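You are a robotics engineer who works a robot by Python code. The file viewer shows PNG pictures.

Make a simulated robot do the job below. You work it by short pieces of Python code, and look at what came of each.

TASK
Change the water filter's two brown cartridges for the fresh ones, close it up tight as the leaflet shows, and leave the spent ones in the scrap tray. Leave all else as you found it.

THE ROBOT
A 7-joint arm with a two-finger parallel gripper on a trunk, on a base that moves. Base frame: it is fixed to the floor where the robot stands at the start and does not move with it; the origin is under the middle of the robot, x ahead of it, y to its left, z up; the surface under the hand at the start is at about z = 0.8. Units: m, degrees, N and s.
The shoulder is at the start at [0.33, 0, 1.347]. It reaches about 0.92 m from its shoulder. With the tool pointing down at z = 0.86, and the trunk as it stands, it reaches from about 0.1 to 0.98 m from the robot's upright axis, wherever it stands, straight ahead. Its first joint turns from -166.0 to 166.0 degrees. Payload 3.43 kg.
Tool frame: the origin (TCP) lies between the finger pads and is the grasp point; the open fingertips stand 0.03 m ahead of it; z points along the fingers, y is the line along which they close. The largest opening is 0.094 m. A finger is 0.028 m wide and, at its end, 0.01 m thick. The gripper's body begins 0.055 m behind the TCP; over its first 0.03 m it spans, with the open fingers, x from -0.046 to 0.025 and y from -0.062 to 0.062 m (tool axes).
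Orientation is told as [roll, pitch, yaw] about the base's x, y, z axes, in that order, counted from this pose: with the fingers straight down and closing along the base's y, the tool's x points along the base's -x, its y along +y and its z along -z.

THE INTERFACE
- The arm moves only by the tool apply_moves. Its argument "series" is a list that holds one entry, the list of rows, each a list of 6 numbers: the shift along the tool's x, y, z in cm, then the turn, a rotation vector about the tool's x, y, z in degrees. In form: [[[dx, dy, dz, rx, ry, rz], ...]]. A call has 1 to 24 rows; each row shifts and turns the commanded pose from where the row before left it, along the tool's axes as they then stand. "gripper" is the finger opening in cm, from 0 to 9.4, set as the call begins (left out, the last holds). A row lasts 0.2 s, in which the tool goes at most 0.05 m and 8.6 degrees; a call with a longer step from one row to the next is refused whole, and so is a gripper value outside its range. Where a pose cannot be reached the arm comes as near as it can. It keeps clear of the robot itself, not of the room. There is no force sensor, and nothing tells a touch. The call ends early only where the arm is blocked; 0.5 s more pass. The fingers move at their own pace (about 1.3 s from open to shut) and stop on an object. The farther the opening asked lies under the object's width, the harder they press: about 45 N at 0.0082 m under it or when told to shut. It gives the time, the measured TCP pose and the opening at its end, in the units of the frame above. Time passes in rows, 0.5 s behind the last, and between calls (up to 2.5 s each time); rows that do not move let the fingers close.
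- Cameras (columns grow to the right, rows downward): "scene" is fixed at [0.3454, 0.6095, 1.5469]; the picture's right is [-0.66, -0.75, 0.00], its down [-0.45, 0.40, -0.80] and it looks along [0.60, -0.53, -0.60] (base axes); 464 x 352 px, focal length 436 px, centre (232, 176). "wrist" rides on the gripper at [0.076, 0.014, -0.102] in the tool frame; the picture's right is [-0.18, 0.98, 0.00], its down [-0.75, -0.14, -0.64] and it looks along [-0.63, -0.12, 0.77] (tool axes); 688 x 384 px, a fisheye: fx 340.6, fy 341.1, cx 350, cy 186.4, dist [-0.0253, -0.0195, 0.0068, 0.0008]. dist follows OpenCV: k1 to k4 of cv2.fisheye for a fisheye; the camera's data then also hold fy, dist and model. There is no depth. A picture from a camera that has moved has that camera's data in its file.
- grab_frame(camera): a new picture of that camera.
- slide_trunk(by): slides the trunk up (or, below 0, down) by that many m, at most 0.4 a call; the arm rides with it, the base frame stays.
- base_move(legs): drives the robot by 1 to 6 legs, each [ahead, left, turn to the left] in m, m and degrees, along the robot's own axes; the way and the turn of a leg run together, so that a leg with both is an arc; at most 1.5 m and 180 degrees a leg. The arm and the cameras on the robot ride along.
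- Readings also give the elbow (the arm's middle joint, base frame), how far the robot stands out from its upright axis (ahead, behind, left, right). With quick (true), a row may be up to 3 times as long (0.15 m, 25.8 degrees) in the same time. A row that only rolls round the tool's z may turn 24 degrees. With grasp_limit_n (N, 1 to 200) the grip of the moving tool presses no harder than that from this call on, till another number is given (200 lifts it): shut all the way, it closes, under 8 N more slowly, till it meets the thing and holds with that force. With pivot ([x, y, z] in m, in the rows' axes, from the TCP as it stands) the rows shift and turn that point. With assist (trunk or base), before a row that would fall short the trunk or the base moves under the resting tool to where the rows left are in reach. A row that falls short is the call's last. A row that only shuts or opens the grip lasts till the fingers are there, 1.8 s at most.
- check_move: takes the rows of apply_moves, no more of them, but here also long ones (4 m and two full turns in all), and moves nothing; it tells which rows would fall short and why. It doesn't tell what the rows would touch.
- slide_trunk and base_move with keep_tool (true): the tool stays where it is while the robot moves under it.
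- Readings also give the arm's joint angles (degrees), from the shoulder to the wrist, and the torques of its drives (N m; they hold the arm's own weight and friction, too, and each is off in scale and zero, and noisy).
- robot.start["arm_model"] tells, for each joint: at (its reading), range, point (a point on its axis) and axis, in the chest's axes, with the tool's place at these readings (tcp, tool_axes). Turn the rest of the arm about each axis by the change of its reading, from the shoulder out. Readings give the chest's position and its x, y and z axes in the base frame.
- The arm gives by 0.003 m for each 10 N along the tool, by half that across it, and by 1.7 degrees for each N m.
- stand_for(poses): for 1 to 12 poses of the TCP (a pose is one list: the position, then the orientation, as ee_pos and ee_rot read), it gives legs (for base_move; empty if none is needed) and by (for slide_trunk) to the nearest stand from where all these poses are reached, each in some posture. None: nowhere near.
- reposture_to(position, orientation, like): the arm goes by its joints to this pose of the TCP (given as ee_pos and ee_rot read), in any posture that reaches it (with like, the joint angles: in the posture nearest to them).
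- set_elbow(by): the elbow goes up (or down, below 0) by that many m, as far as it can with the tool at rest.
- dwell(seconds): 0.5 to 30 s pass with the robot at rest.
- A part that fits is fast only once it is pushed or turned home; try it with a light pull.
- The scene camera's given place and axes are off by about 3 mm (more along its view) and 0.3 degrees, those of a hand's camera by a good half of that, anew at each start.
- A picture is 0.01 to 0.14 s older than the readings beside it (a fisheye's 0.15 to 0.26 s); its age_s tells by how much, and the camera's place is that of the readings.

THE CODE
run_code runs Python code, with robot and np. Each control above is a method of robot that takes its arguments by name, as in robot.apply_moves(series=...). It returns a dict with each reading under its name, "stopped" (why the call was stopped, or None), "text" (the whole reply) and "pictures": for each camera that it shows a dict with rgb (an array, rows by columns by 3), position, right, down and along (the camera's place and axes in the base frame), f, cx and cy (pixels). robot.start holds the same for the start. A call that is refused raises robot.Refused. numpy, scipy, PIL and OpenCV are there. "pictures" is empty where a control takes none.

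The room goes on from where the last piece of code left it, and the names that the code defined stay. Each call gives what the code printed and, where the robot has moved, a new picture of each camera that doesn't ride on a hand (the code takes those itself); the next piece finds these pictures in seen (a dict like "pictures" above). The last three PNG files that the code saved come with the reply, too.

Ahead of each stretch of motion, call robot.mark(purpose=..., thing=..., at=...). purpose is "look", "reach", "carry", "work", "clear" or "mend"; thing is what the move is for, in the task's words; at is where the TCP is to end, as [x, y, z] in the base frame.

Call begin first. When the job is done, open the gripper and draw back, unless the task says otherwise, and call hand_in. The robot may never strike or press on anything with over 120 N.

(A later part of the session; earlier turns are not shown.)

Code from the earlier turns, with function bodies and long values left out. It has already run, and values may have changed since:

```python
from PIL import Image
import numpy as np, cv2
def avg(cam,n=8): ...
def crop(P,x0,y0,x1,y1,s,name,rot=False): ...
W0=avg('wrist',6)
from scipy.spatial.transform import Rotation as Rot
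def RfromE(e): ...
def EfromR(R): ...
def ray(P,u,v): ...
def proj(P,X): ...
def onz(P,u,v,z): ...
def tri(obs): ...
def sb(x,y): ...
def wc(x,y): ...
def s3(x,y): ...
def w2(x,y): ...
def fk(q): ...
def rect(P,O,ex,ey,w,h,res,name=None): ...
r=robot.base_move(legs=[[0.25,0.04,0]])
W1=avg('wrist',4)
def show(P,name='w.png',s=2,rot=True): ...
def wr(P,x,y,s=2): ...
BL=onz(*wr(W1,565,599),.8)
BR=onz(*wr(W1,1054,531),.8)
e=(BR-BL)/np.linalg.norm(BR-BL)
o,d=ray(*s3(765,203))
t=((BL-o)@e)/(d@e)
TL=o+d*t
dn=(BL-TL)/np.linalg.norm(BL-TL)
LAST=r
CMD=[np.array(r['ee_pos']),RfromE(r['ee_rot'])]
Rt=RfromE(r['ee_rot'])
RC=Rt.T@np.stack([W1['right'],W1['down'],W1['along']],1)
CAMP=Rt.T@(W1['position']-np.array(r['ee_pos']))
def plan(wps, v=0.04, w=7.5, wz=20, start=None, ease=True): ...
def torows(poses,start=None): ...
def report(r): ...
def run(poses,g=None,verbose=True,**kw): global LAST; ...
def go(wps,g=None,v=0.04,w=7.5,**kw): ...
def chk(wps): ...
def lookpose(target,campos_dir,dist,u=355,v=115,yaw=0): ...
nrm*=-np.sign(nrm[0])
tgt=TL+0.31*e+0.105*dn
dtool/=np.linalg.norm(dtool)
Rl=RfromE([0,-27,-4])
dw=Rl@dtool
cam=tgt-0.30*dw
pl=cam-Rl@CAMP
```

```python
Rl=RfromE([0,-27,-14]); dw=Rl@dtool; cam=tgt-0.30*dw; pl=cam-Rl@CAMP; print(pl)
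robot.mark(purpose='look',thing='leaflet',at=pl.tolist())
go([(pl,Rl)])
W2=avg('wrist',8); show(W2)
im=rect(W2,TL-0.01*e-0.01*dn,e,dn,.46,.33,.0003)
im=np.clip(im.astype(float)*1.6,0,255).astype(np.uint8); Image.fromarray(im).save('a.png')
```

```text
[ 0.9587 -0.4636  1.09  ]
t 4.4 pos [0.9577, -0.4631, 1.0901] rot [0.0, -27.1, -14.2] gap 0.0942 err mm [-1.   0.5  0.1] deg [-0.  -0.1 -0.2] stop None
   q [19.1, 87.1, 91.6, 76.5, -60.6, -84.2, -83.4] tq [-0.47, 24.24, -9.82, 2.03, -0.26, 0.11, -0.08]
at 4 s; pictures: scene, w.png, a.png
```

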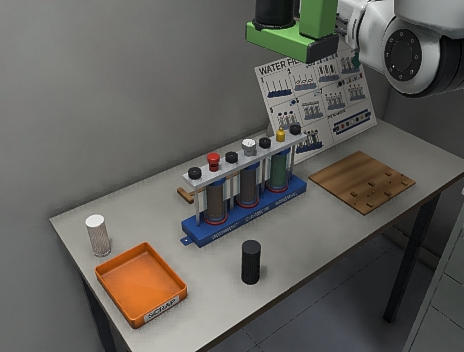

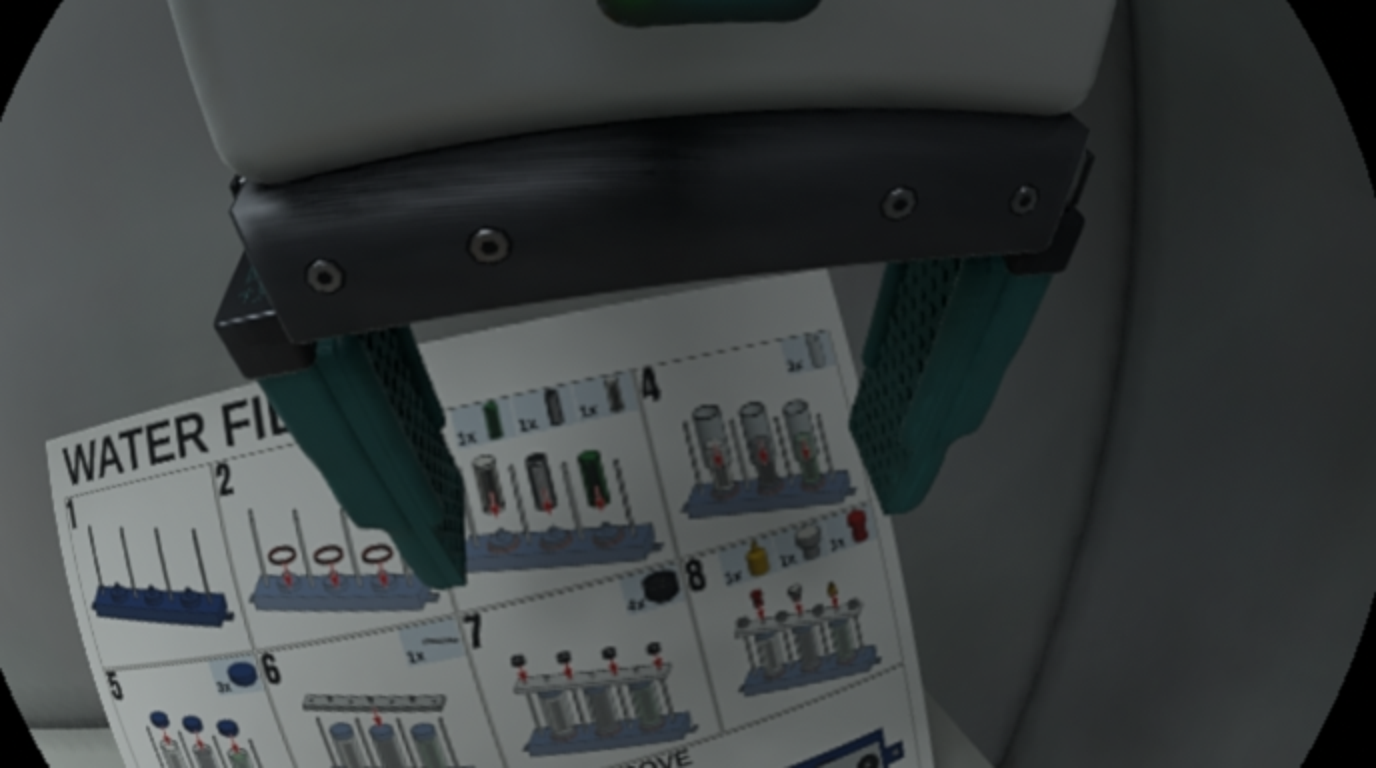

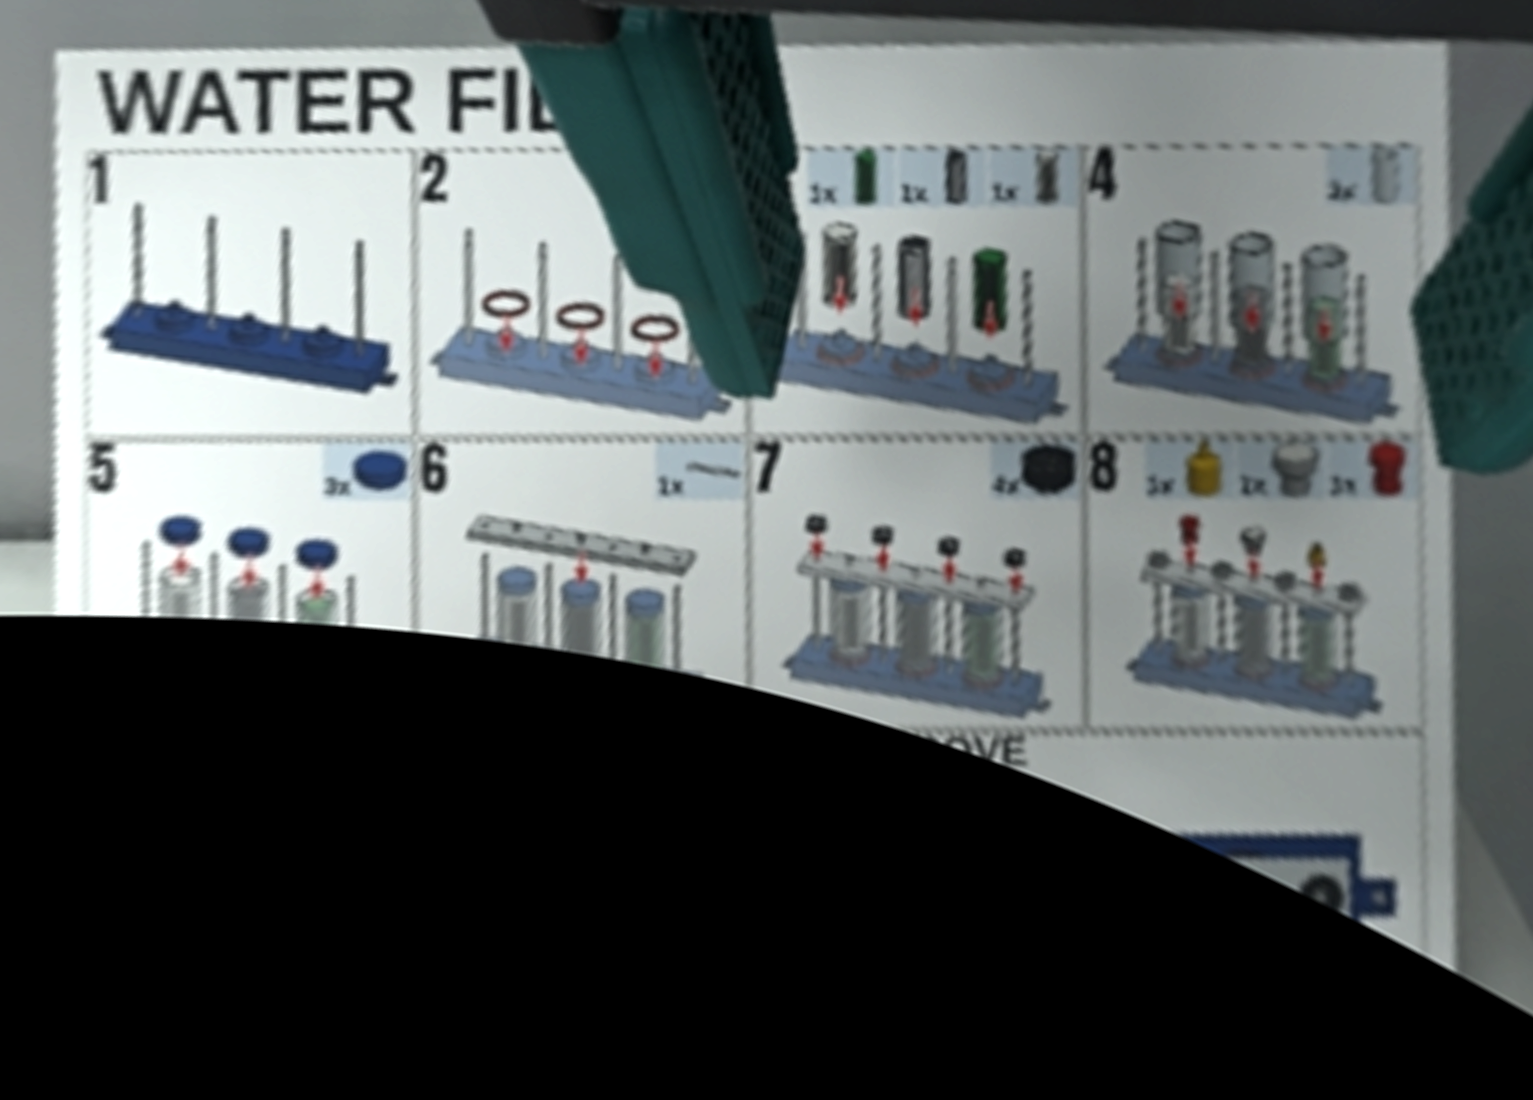

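```python
def rz(P,x0,y0,w,h,name,res=.00015,gain=1.7):
    im=rect(P,TL+x0*e+y0*dn,e,dn,w,h,res); im=im.astype(np.float32)
    im=im+1.0*(im-cv2.GaussianBlur(im,(0,0),6))
    Image.fromarray(np.clip(im*gain,0,255).astype(np.uint8)).save(name)
rz(W2,0.21,0.03,0.21,0.18,'a.png')
rz(W2,0.01,0.03,0.21,0.15,'b.png')
rz(W1,0.01,0.115,0.21,0.19,'c.png')
```

```text
at 4 s; pictures: a.png, b.png, c.png
```

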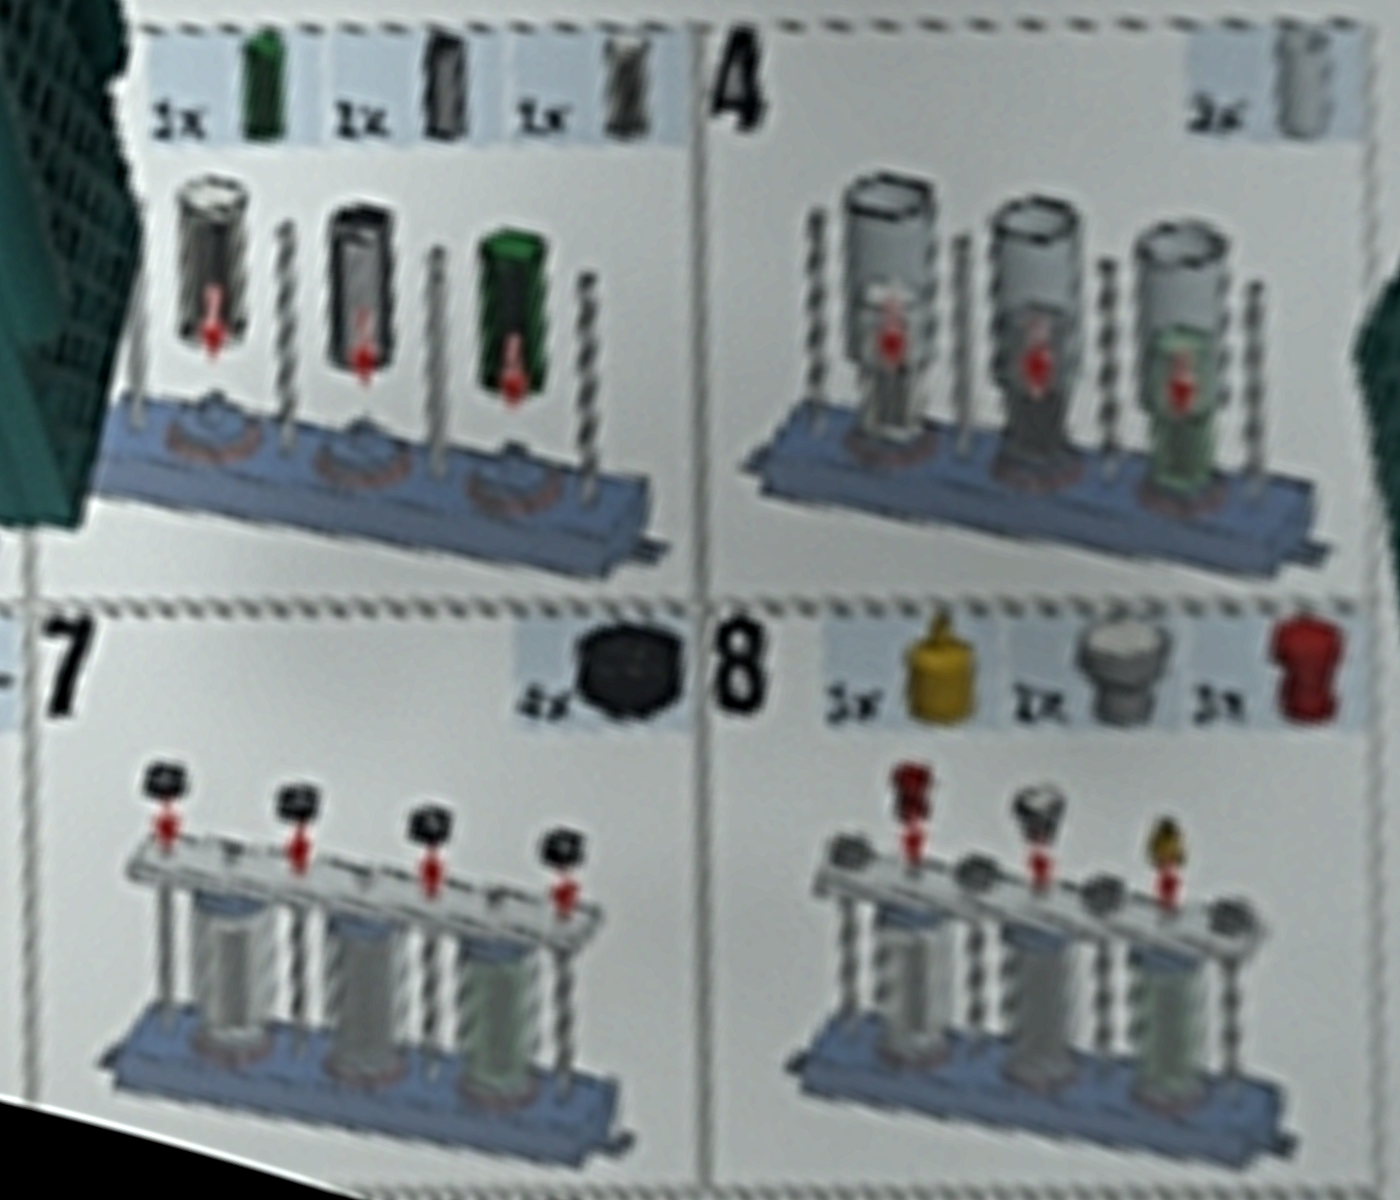

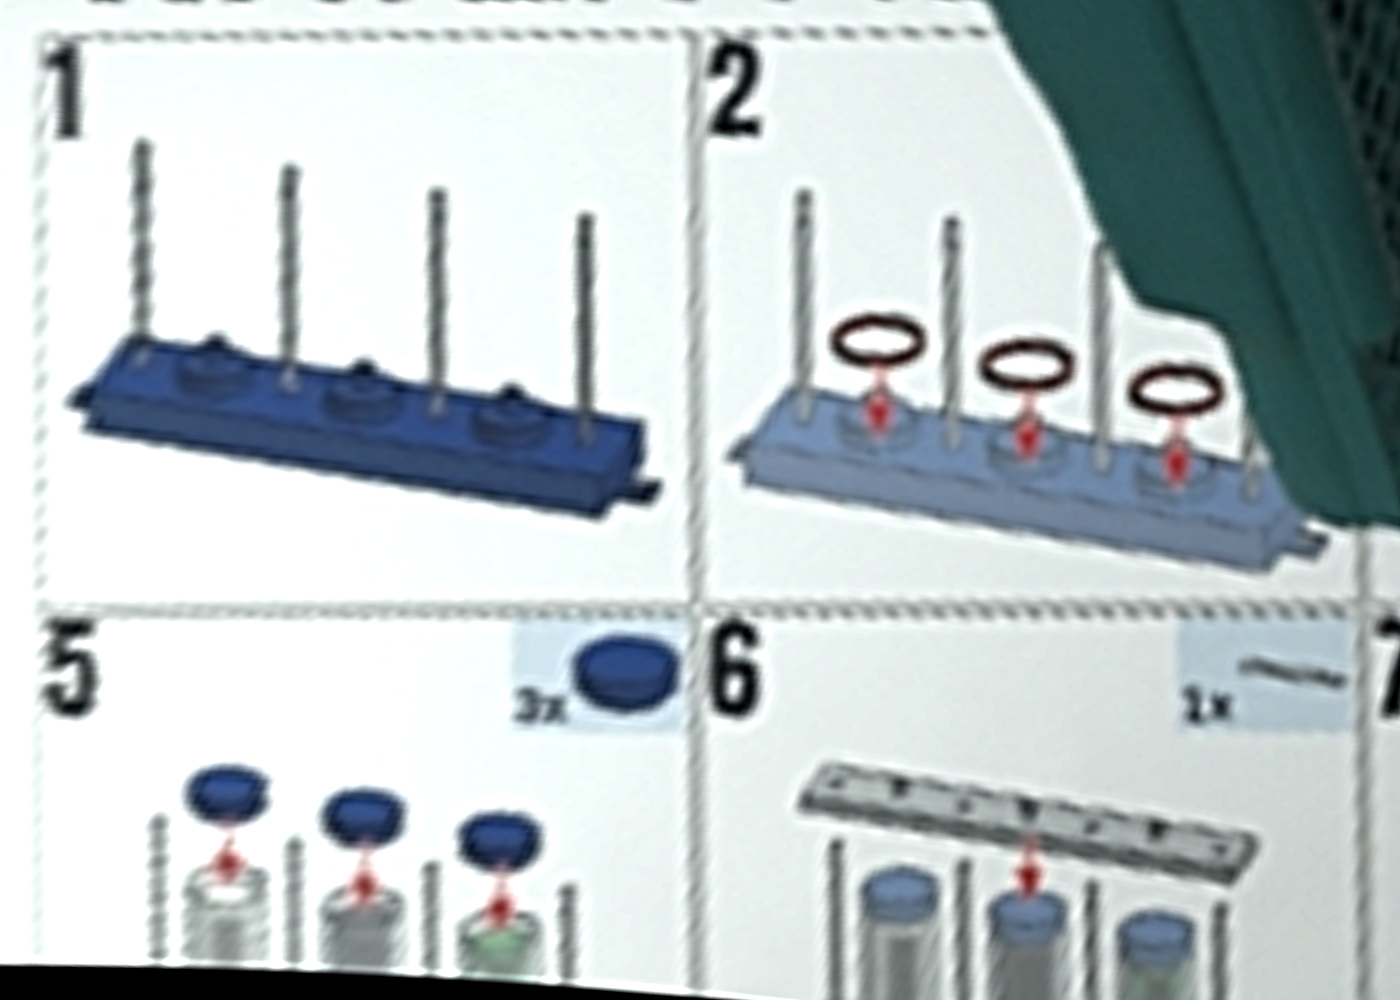

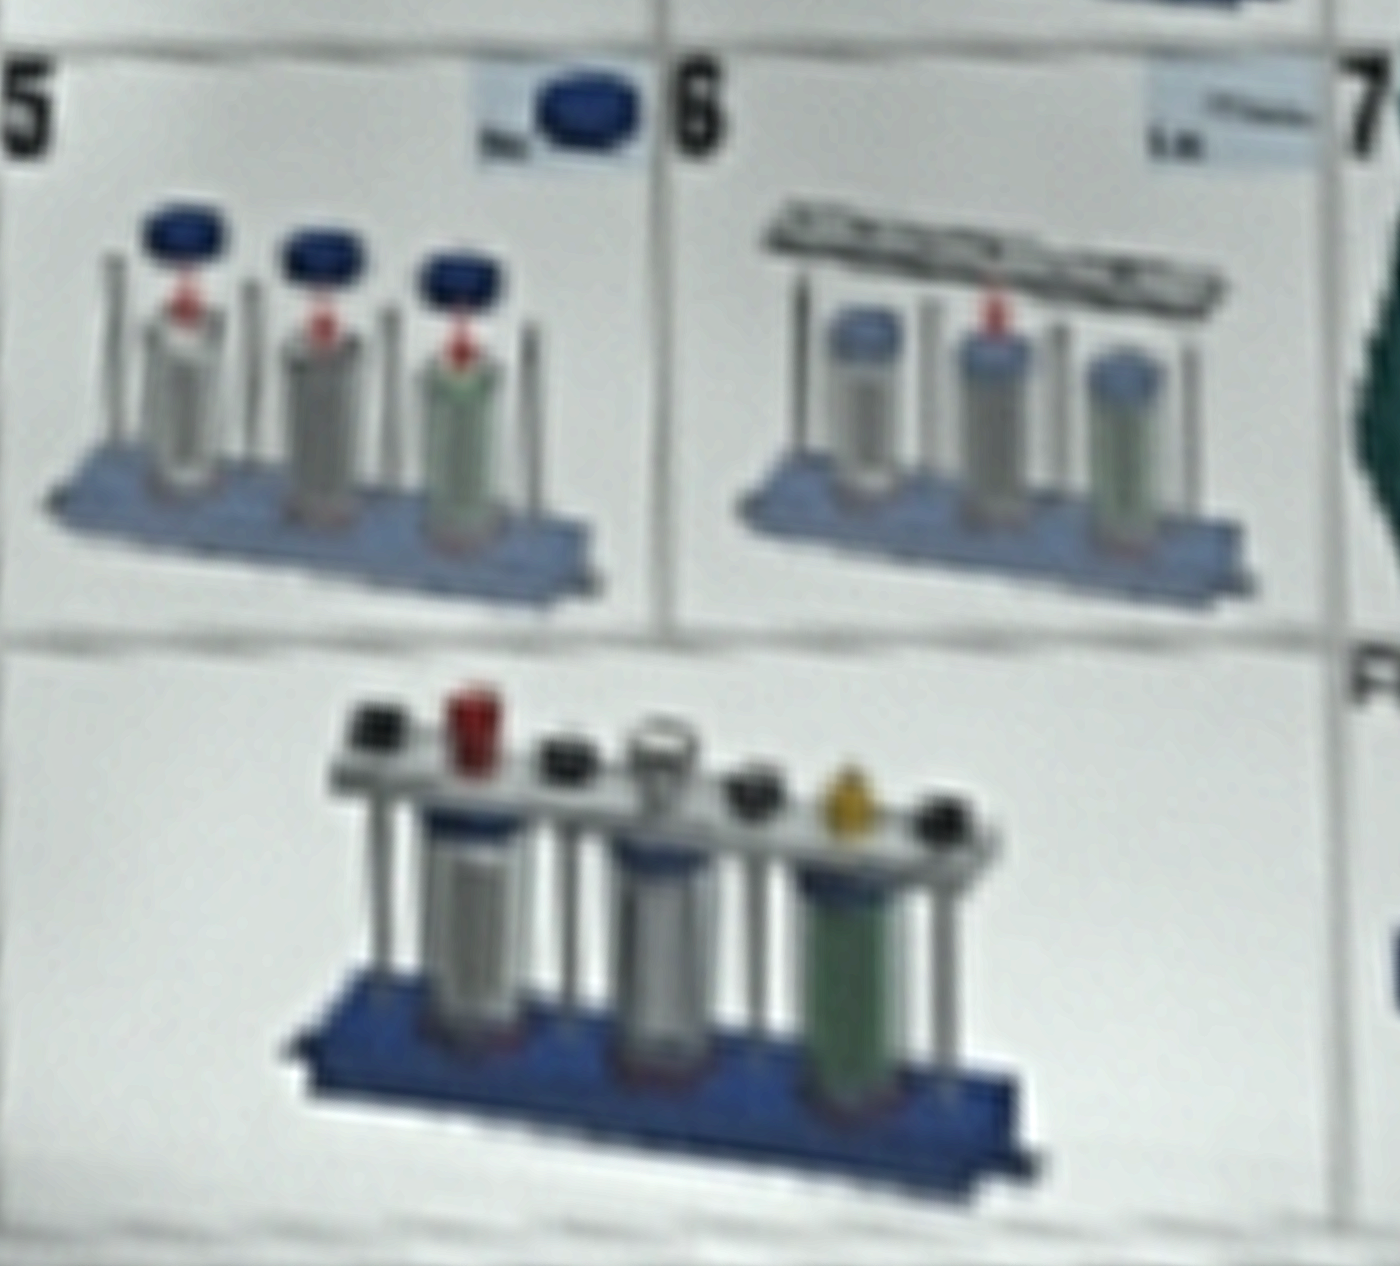

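```python
def cropg(P,x0,y0,x1,y1,s,name,gam=1.0,gain=1.0,grid=20,pts=None,lines=None):
    a=P['rgb'][y0:y1,x0:x1].astype(np.float32)/255
    a=np.clip(a*gain,0,1)**gam
    im=cv2.resize((a*255).astype(np.uint8),None,fx=s,fy=s,interpolation=cv2.INTER_CUBIC)
    if grid:
        for x in range((x0//grid+1)*grid,x1,grid):
            X=int((x-x0+.5)*s); cv2.line(im,(X,0),(X,8),(255,255,0),1); cv2.putText(im,str(x),(X-12,20),0,.4,(255,255,0),1)
        for y in range((y0//grid+1)*grid,y1,grid):
            Y=int((y-y0+.5)*s); cv2.line(im,(0,Y),(8,Y),(255,255,0),1); cv2.putText(im,str(y),(10,Y+4),0,.4,(255,255,0),1)
    if pts is not None:
        for u,v in pts: cv2.circle(im,(int(round((u-x0+.5)*s-.5)),int(round((v-y0+.5)*s-.5))),2,(255,0,255),-1)
    if lines is not None:
        for L in lines:
            L=((np.array(L)-[x0,y0]+.5)*s-.5); cv2.polylines(im,[np.round(L*16).astype(np.int32)],False,(255,0,255),1,cv2.LINE_AA,4)
    Image.fromarray(im).save(name)
    return lambda x,y:(P,x0+(x+.5)/s-.5,y0+(y+.5)/s-.5)
TW=dict(W0); TW['position']=CAMP; TW['right'],TW['down'],TW['along']=RC.T
fa=cropg(TW,130,110,290,300,6,'a.png',.55)
fb=cropg(TW,440,75,600,265,6,'b.png',.55)
```

```text
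at 4 s; pictures: a.png, b.png
```

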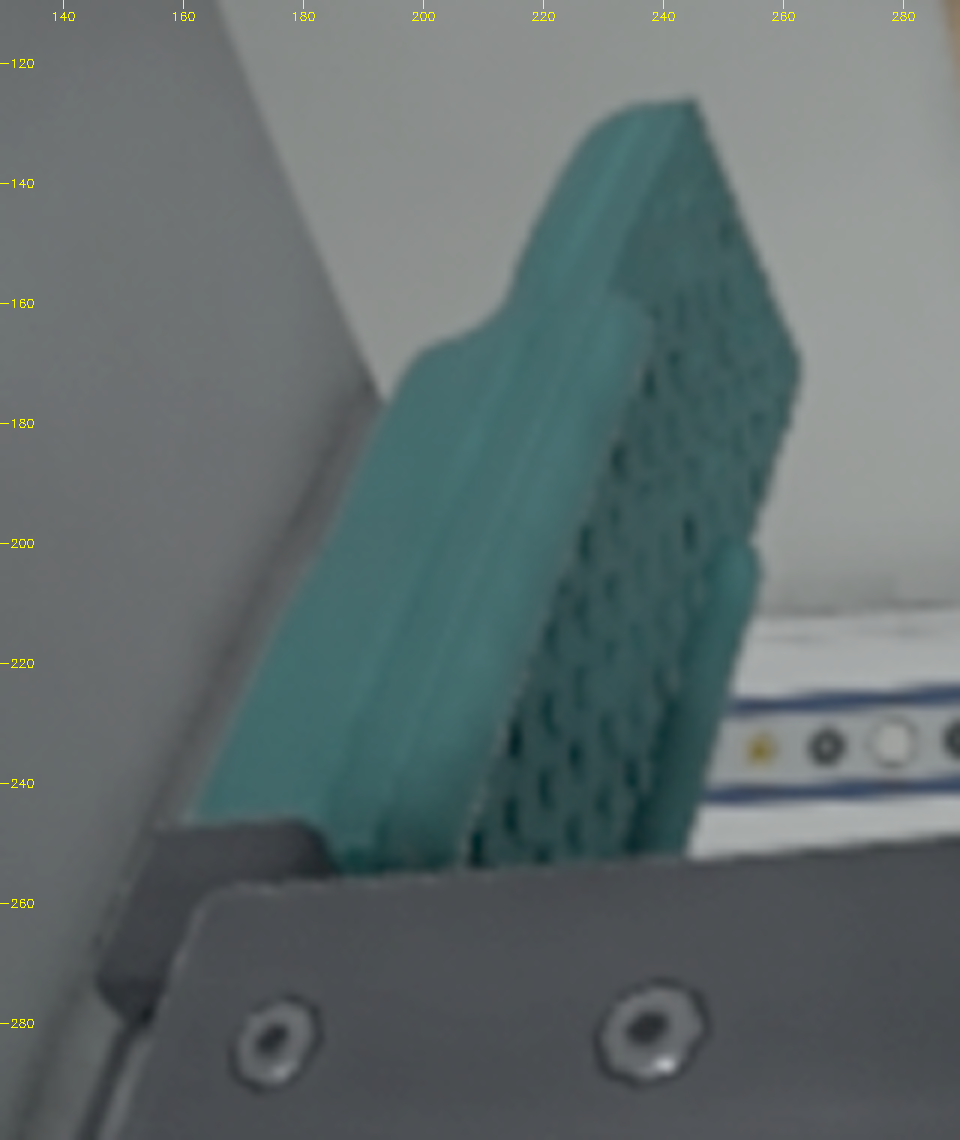

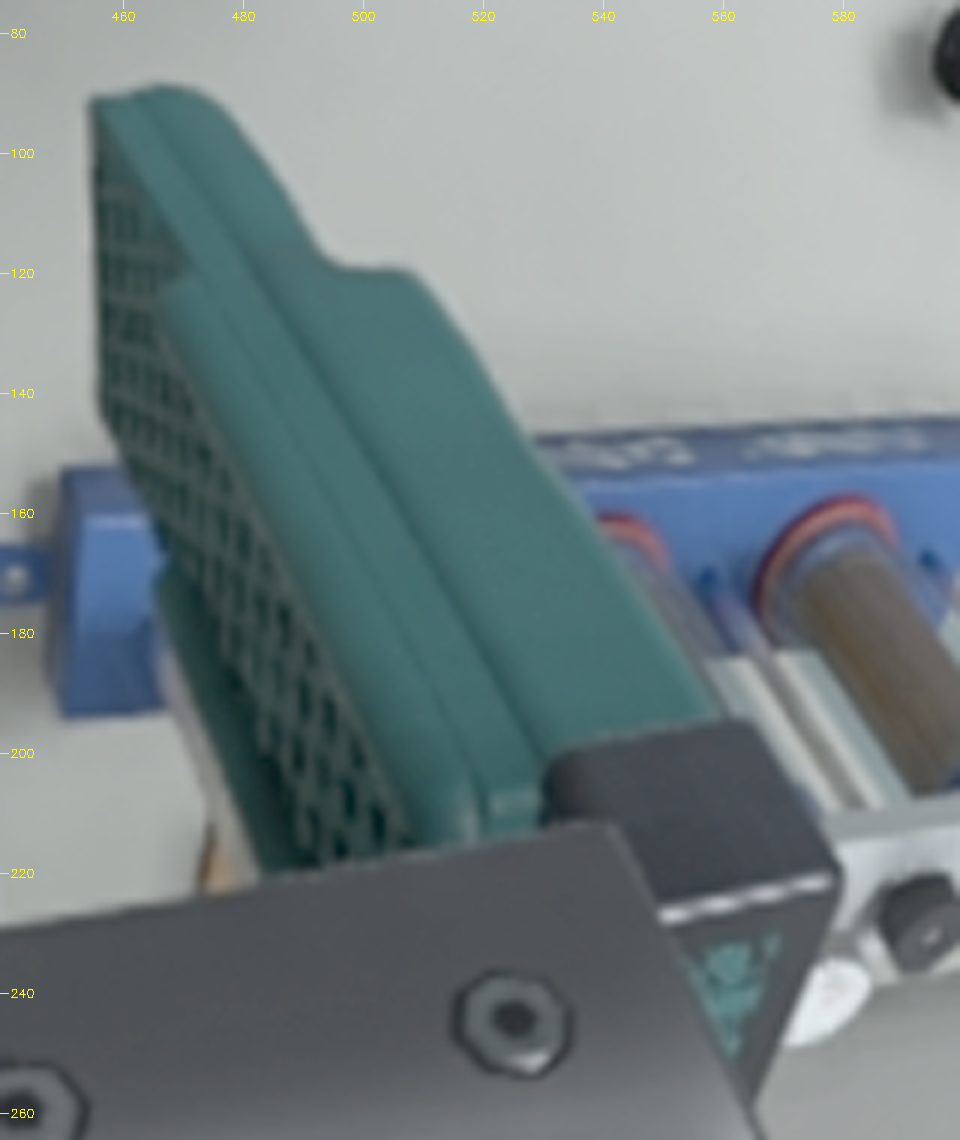

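```python
def mirror(a,b):
    o1,d1=ray(*a);o2,d2=ray(*b);M=np.array([1,-1,1]);o1=o1*M;d1=d1*M
    A=np.zeros((3,3));bb=np.zeros(3)
    for o,d in((o1,d1),(o2,d2)):
        N=np.eye(3)-np.outer(d,d);A+=N;bb+=N@o
    X=np.linalg.solve(A,bb);return (X*1000).round(1),round(1000*np.linalg.norm(N@(X-o2)),2)
for n,a,b in [('tip near',(696,98),(88,97)),('tip far',(801,365),(98,412)),('lip near',(650,312),(160,295)),('lip far',(758,550),(154,580)),('step in',(500,315),(335,266)),('step out',(420,350),(412,272)),('root out',(188,822),(718,716)),('block',(155,826),(750,720)),('block2',(96,985),(840,880)),('screw',(272,1042),(514,1020)),('tipback',(610,112),(200,92))]:
    print(n,mirror(fa(*a),fb(*b)))
```

```text
tip near (array([ 8.2, 50.1, 37.7]), np.float64(0.02))
tip far (array([-18.7,  49.6,  35.4]), np.float64(0.59))
lip near (array([ 4.4, 48.6, 13.1]), np.float64(0.31))
lip far (array([-17.7,  47.7,  11. ]), np.float64(0.07))
step in (array([ 4.4, 62.3, 15.6]), np.float64(0.39))
step out (array([ 7.8, 65. ,  7.9]), np.float64(0.19))
root out (array([  7.5,  65.4, -36.5]), np.float64(0.0))
block (array([  9.2,  65.9, -38.5]), np.float64(0.2))
block2 (array([  8.6,  66. , -49.3]), np.float64(0.01))
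screw (array([ 17.7,  42.4, -59.7]), np.float64(0.08))
tipback (array([ 5.4, 61. , 43.4]), np.float64(0.5))
at 4 s; pictures: none, as the robot has not moved
```

```python
def RY(y): return RfromE([0,0,y])
PICS={}
def snap(name,n=5):
    P=avg('wrist',n); P['tcp']=np.array(LAST['ee_pos']); P['R']=RfromE(LAST['ee_rot']); P['cmd']=(CMD[0].copy(),CMD[1].copy()); P['gap']=LAST['finger_gap']; P['q']=LAST['joint angles']; PICS[name]=P; return P
for n,P,p,eu in [('W0',W0,robot.start['ee_pos'],robot.start['ee_rot']),('W1',W1,[0.8782,-0.2436,1.1803],[0,0,.1]),('W2',W2,LAST['ee_pos'],LAST['ee_rot'])]:
    P['tcp']=np.array(p);P['R']=RfromE(eu);PICS[n]=P
robot.mark(purpose='reach',thing='right-hand nut of the water filter',at=[0.95,-0.137,1.008])
go([([0.90,-0.15,1.10],RY(-35))])
W3=snap('W3'); show(W3)
```

```text
t 6.5 pos [0.8988, -0.1489, 1.1005] rot [0.1, -0.3, -35.3] gap 0.0942 err mm [-1.2  1.1  0.5] deg [-0.1 -0.3 -0.3] stop None
   q [-28.0, 87.3, 92.9, 118.1, -86.0, -88.6, -54.9] tq [-1.15, 17.52, -8.98, 1.77, -0.93, -0.2, -0.03]
at 6 s; pictures: scene, w.png
```

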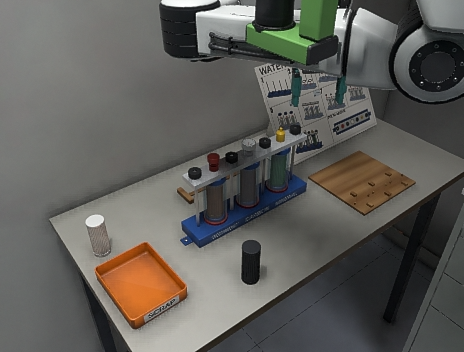

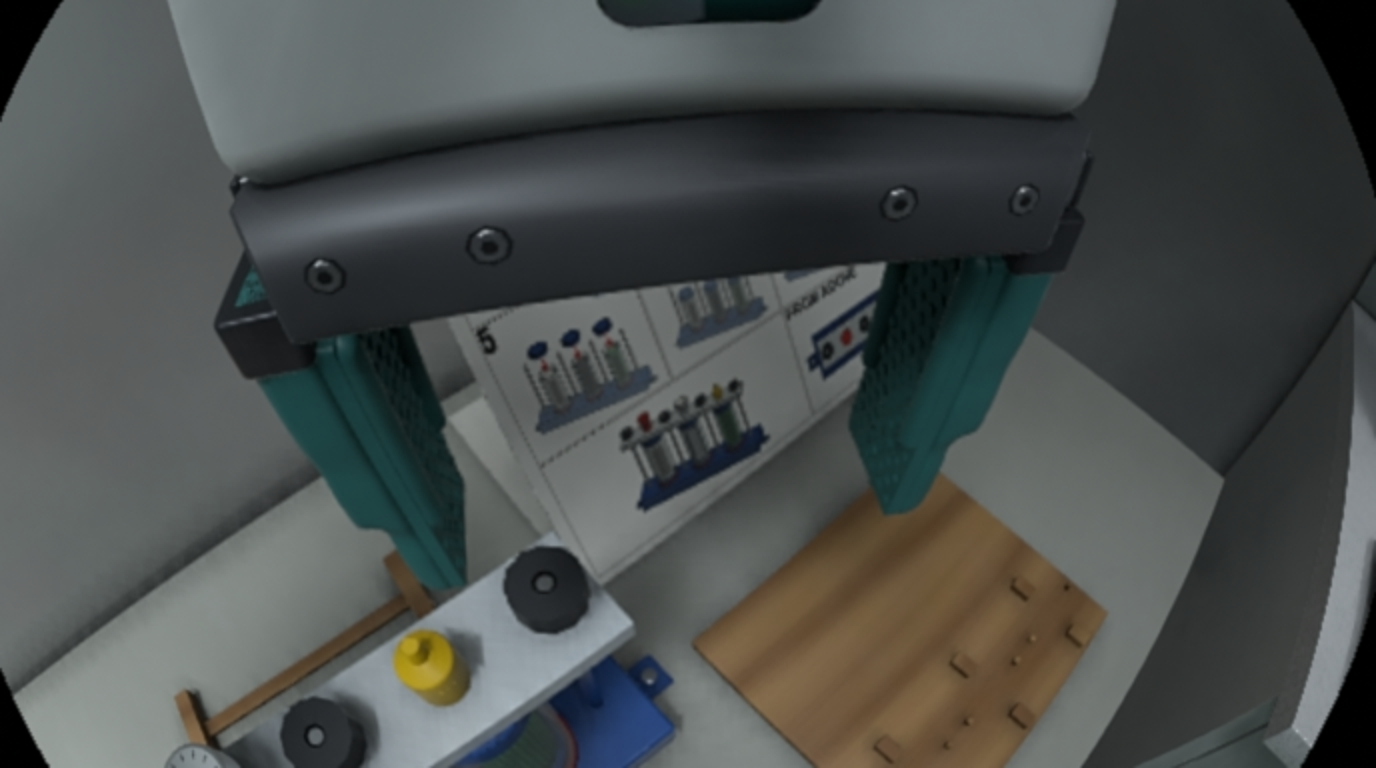

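```python
f3a=cropg(W3,340,0,620,140,5,'a.png',.7)
f1a=cropg(W1,390,10,688,150,5,'b.png',.7)
f0a=cropg(W0,520,60,688,260,6,'c.png',.7)
```

```text
at 6 s; pictures: a.png, b.png, c.png
```

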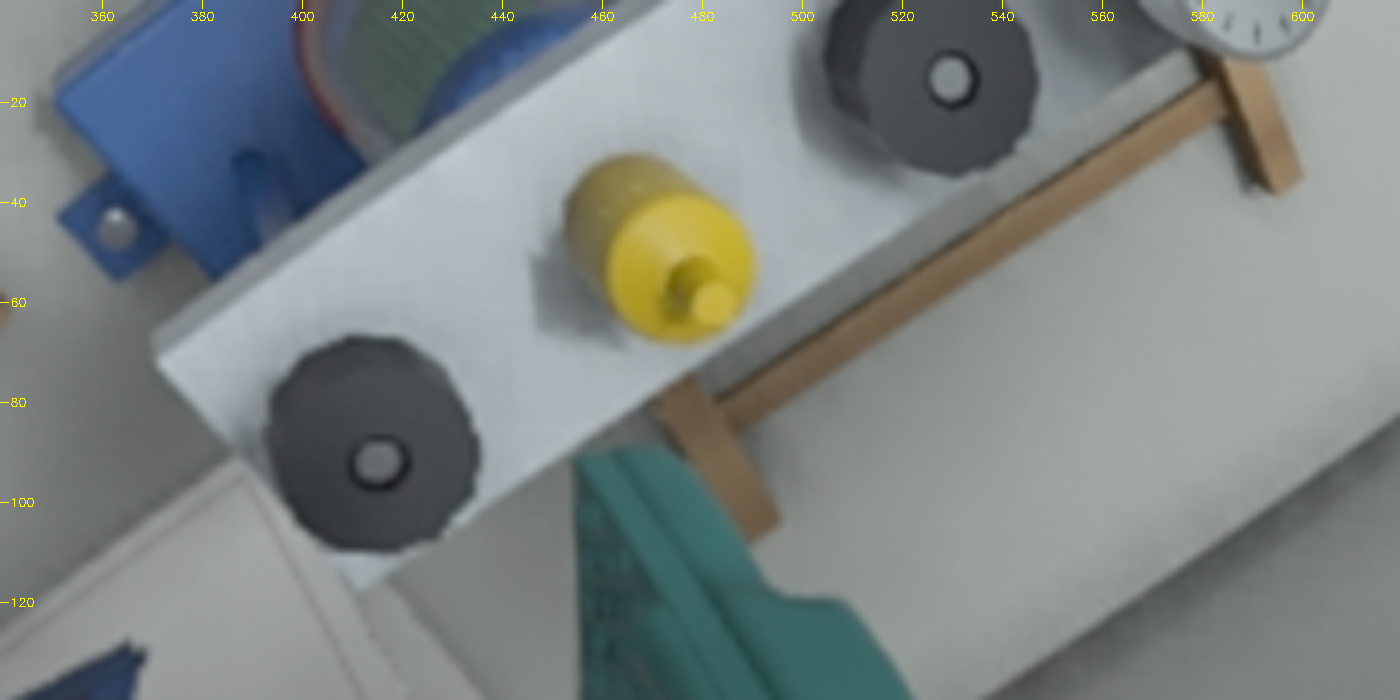

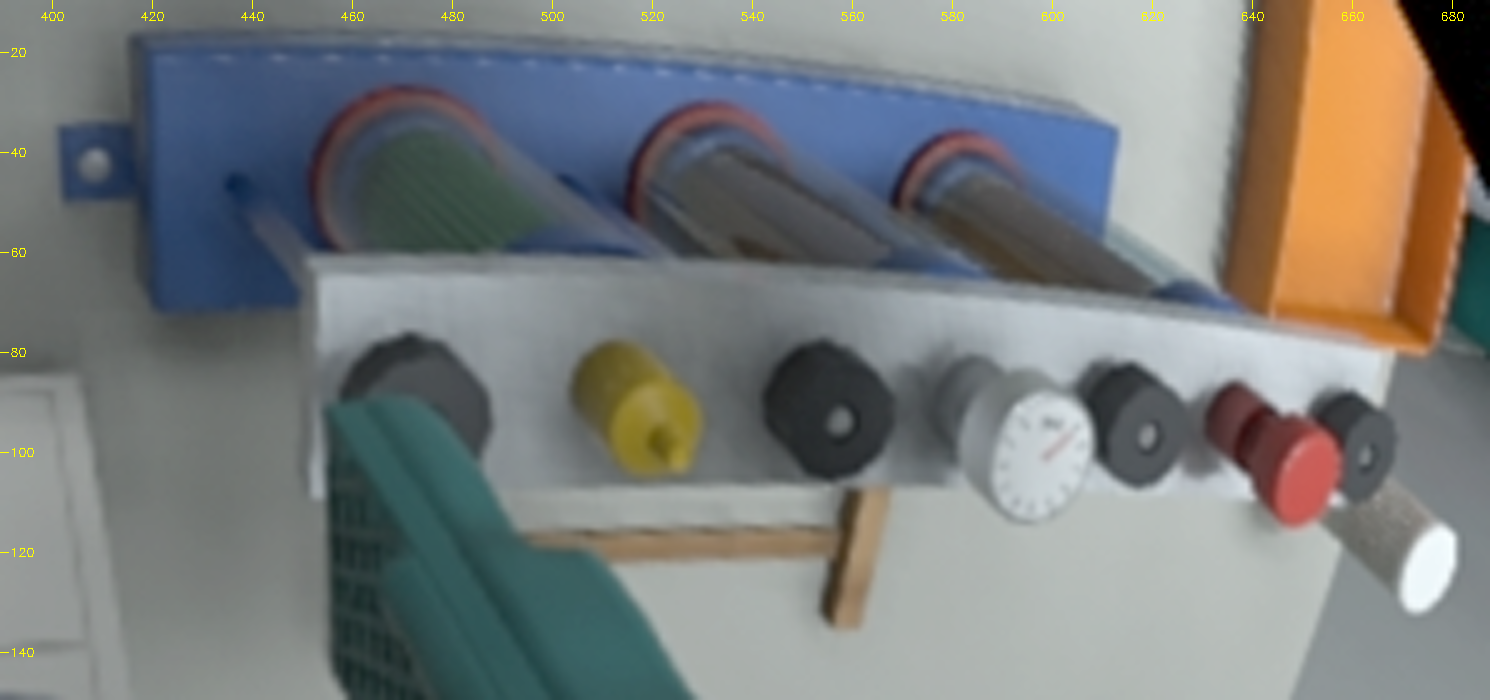

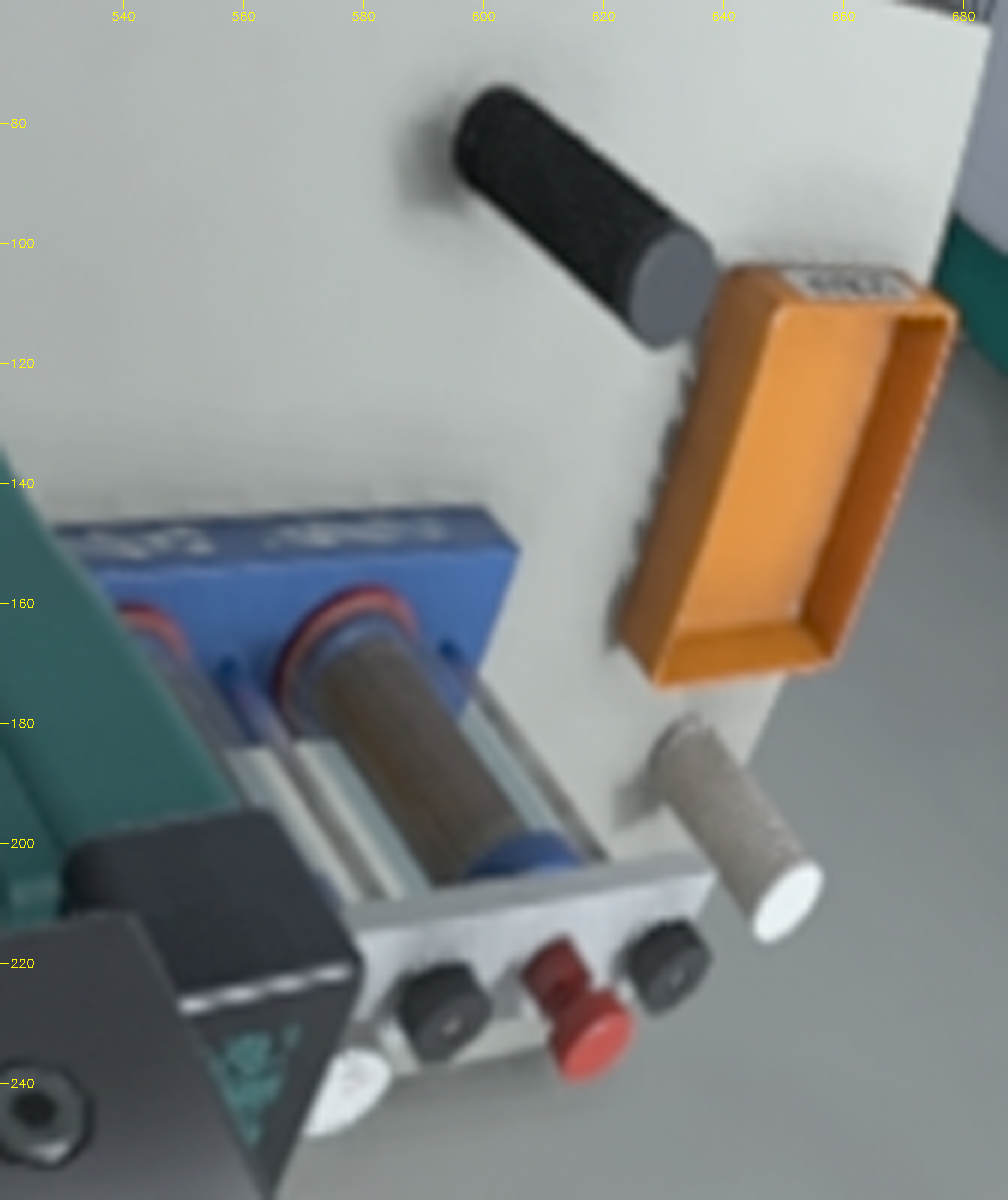

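```python
def sync(k=0.6):
    p=np.array(LAST['ee_pos']);R=RfromE(LAST['ee_rot'])
    CMD[0]=CMD[0]+k*(p-CMD[0]); CMD[1]=Rot.from_rotvec(k*Rot.from_matrix(R@CMD[1].T).as_rotvec()).as_matrix()@CMD[1]
sync(.7)
go([([0.948,-0.135,1.075],RY(-120))],g=5.0,w=8.4)
W4=snap('W4'); show(W4)
f4a=cropg(W4,230,0,510,170,5,'a.png',.7)
```

```text
t 9.3 pos [0.9487, -0.1361, 1.0753] rot [-0.3, 0.0, -119.8] gap 0.0502 err mm [ 0.7 -1.1  0.3] deg [0.1 0.3 0.2] stop None
   q [-29.7, 86.5, 98.0, 109.5, -84.3, -83.9, 39.5] tq [-0.58, 20.14, -9.87, 2.18, -1.04, -0.15, 0.06]
at 9 s; pictures: scene, w.png, a.png
```

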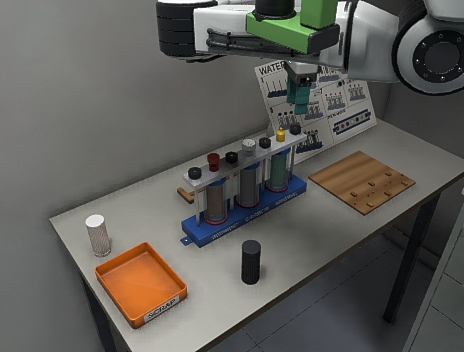

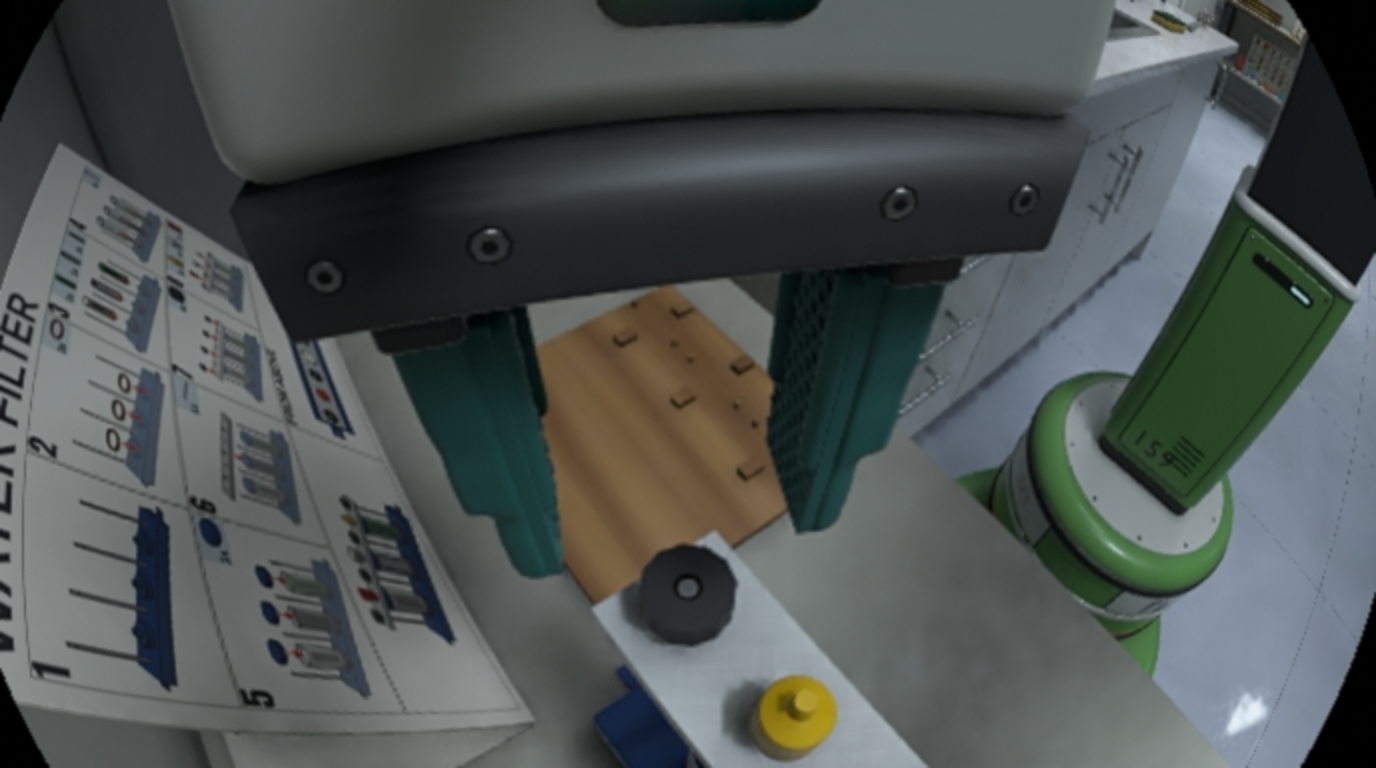

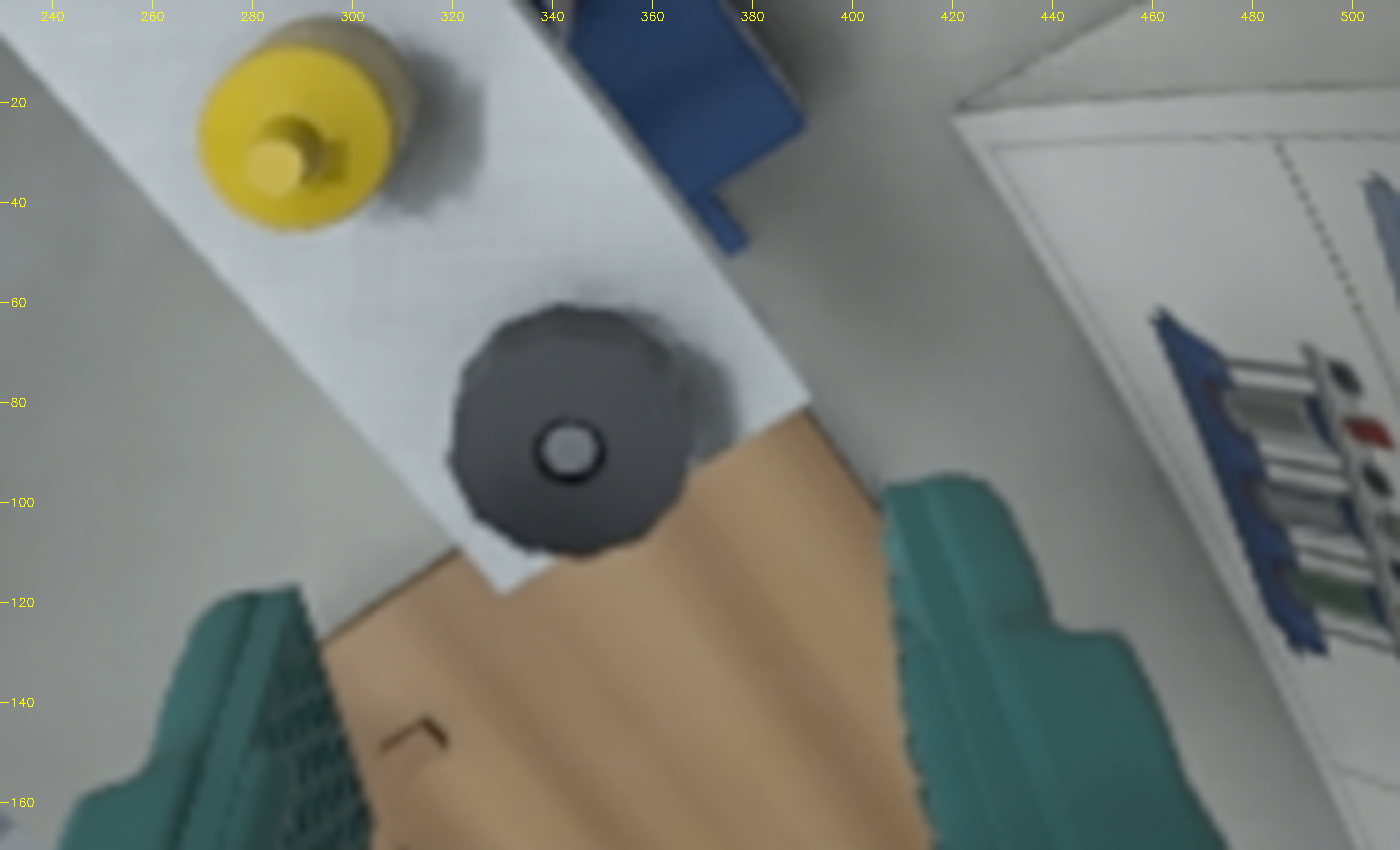

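```python
sync(.4)
chk([(CMD[0],RY(-180)),(CMD[0],RY(-244))])
go([([0.948,-0.135,1.068],RY(-182)),([0.948,-0.135,1.06],RY(-244))],w=20,quick=True)
W5=snap('W5'); show(W5)
f5a=cropg(W5,230,0,510,170,5,'a.png',.7)
```

```text
every row is in reach
t 11.4 pos [0.948, -0.137, 1.0596] rot [0.2, -0.2, 115.6] gap 0.0502 err mm [ 0.  -2.  -0.4] deg [ 0.1  0.3 -0.4] stop None
   q [-28.9, 87.1, 103.1, 108.4, -83.1, -78.6, 163.9] tq [-1.05, 19.14, -9.22, 2.28, -0.84, 0.08, 0.01]
at 11 s; pictures: scene, w.png, a.png
```

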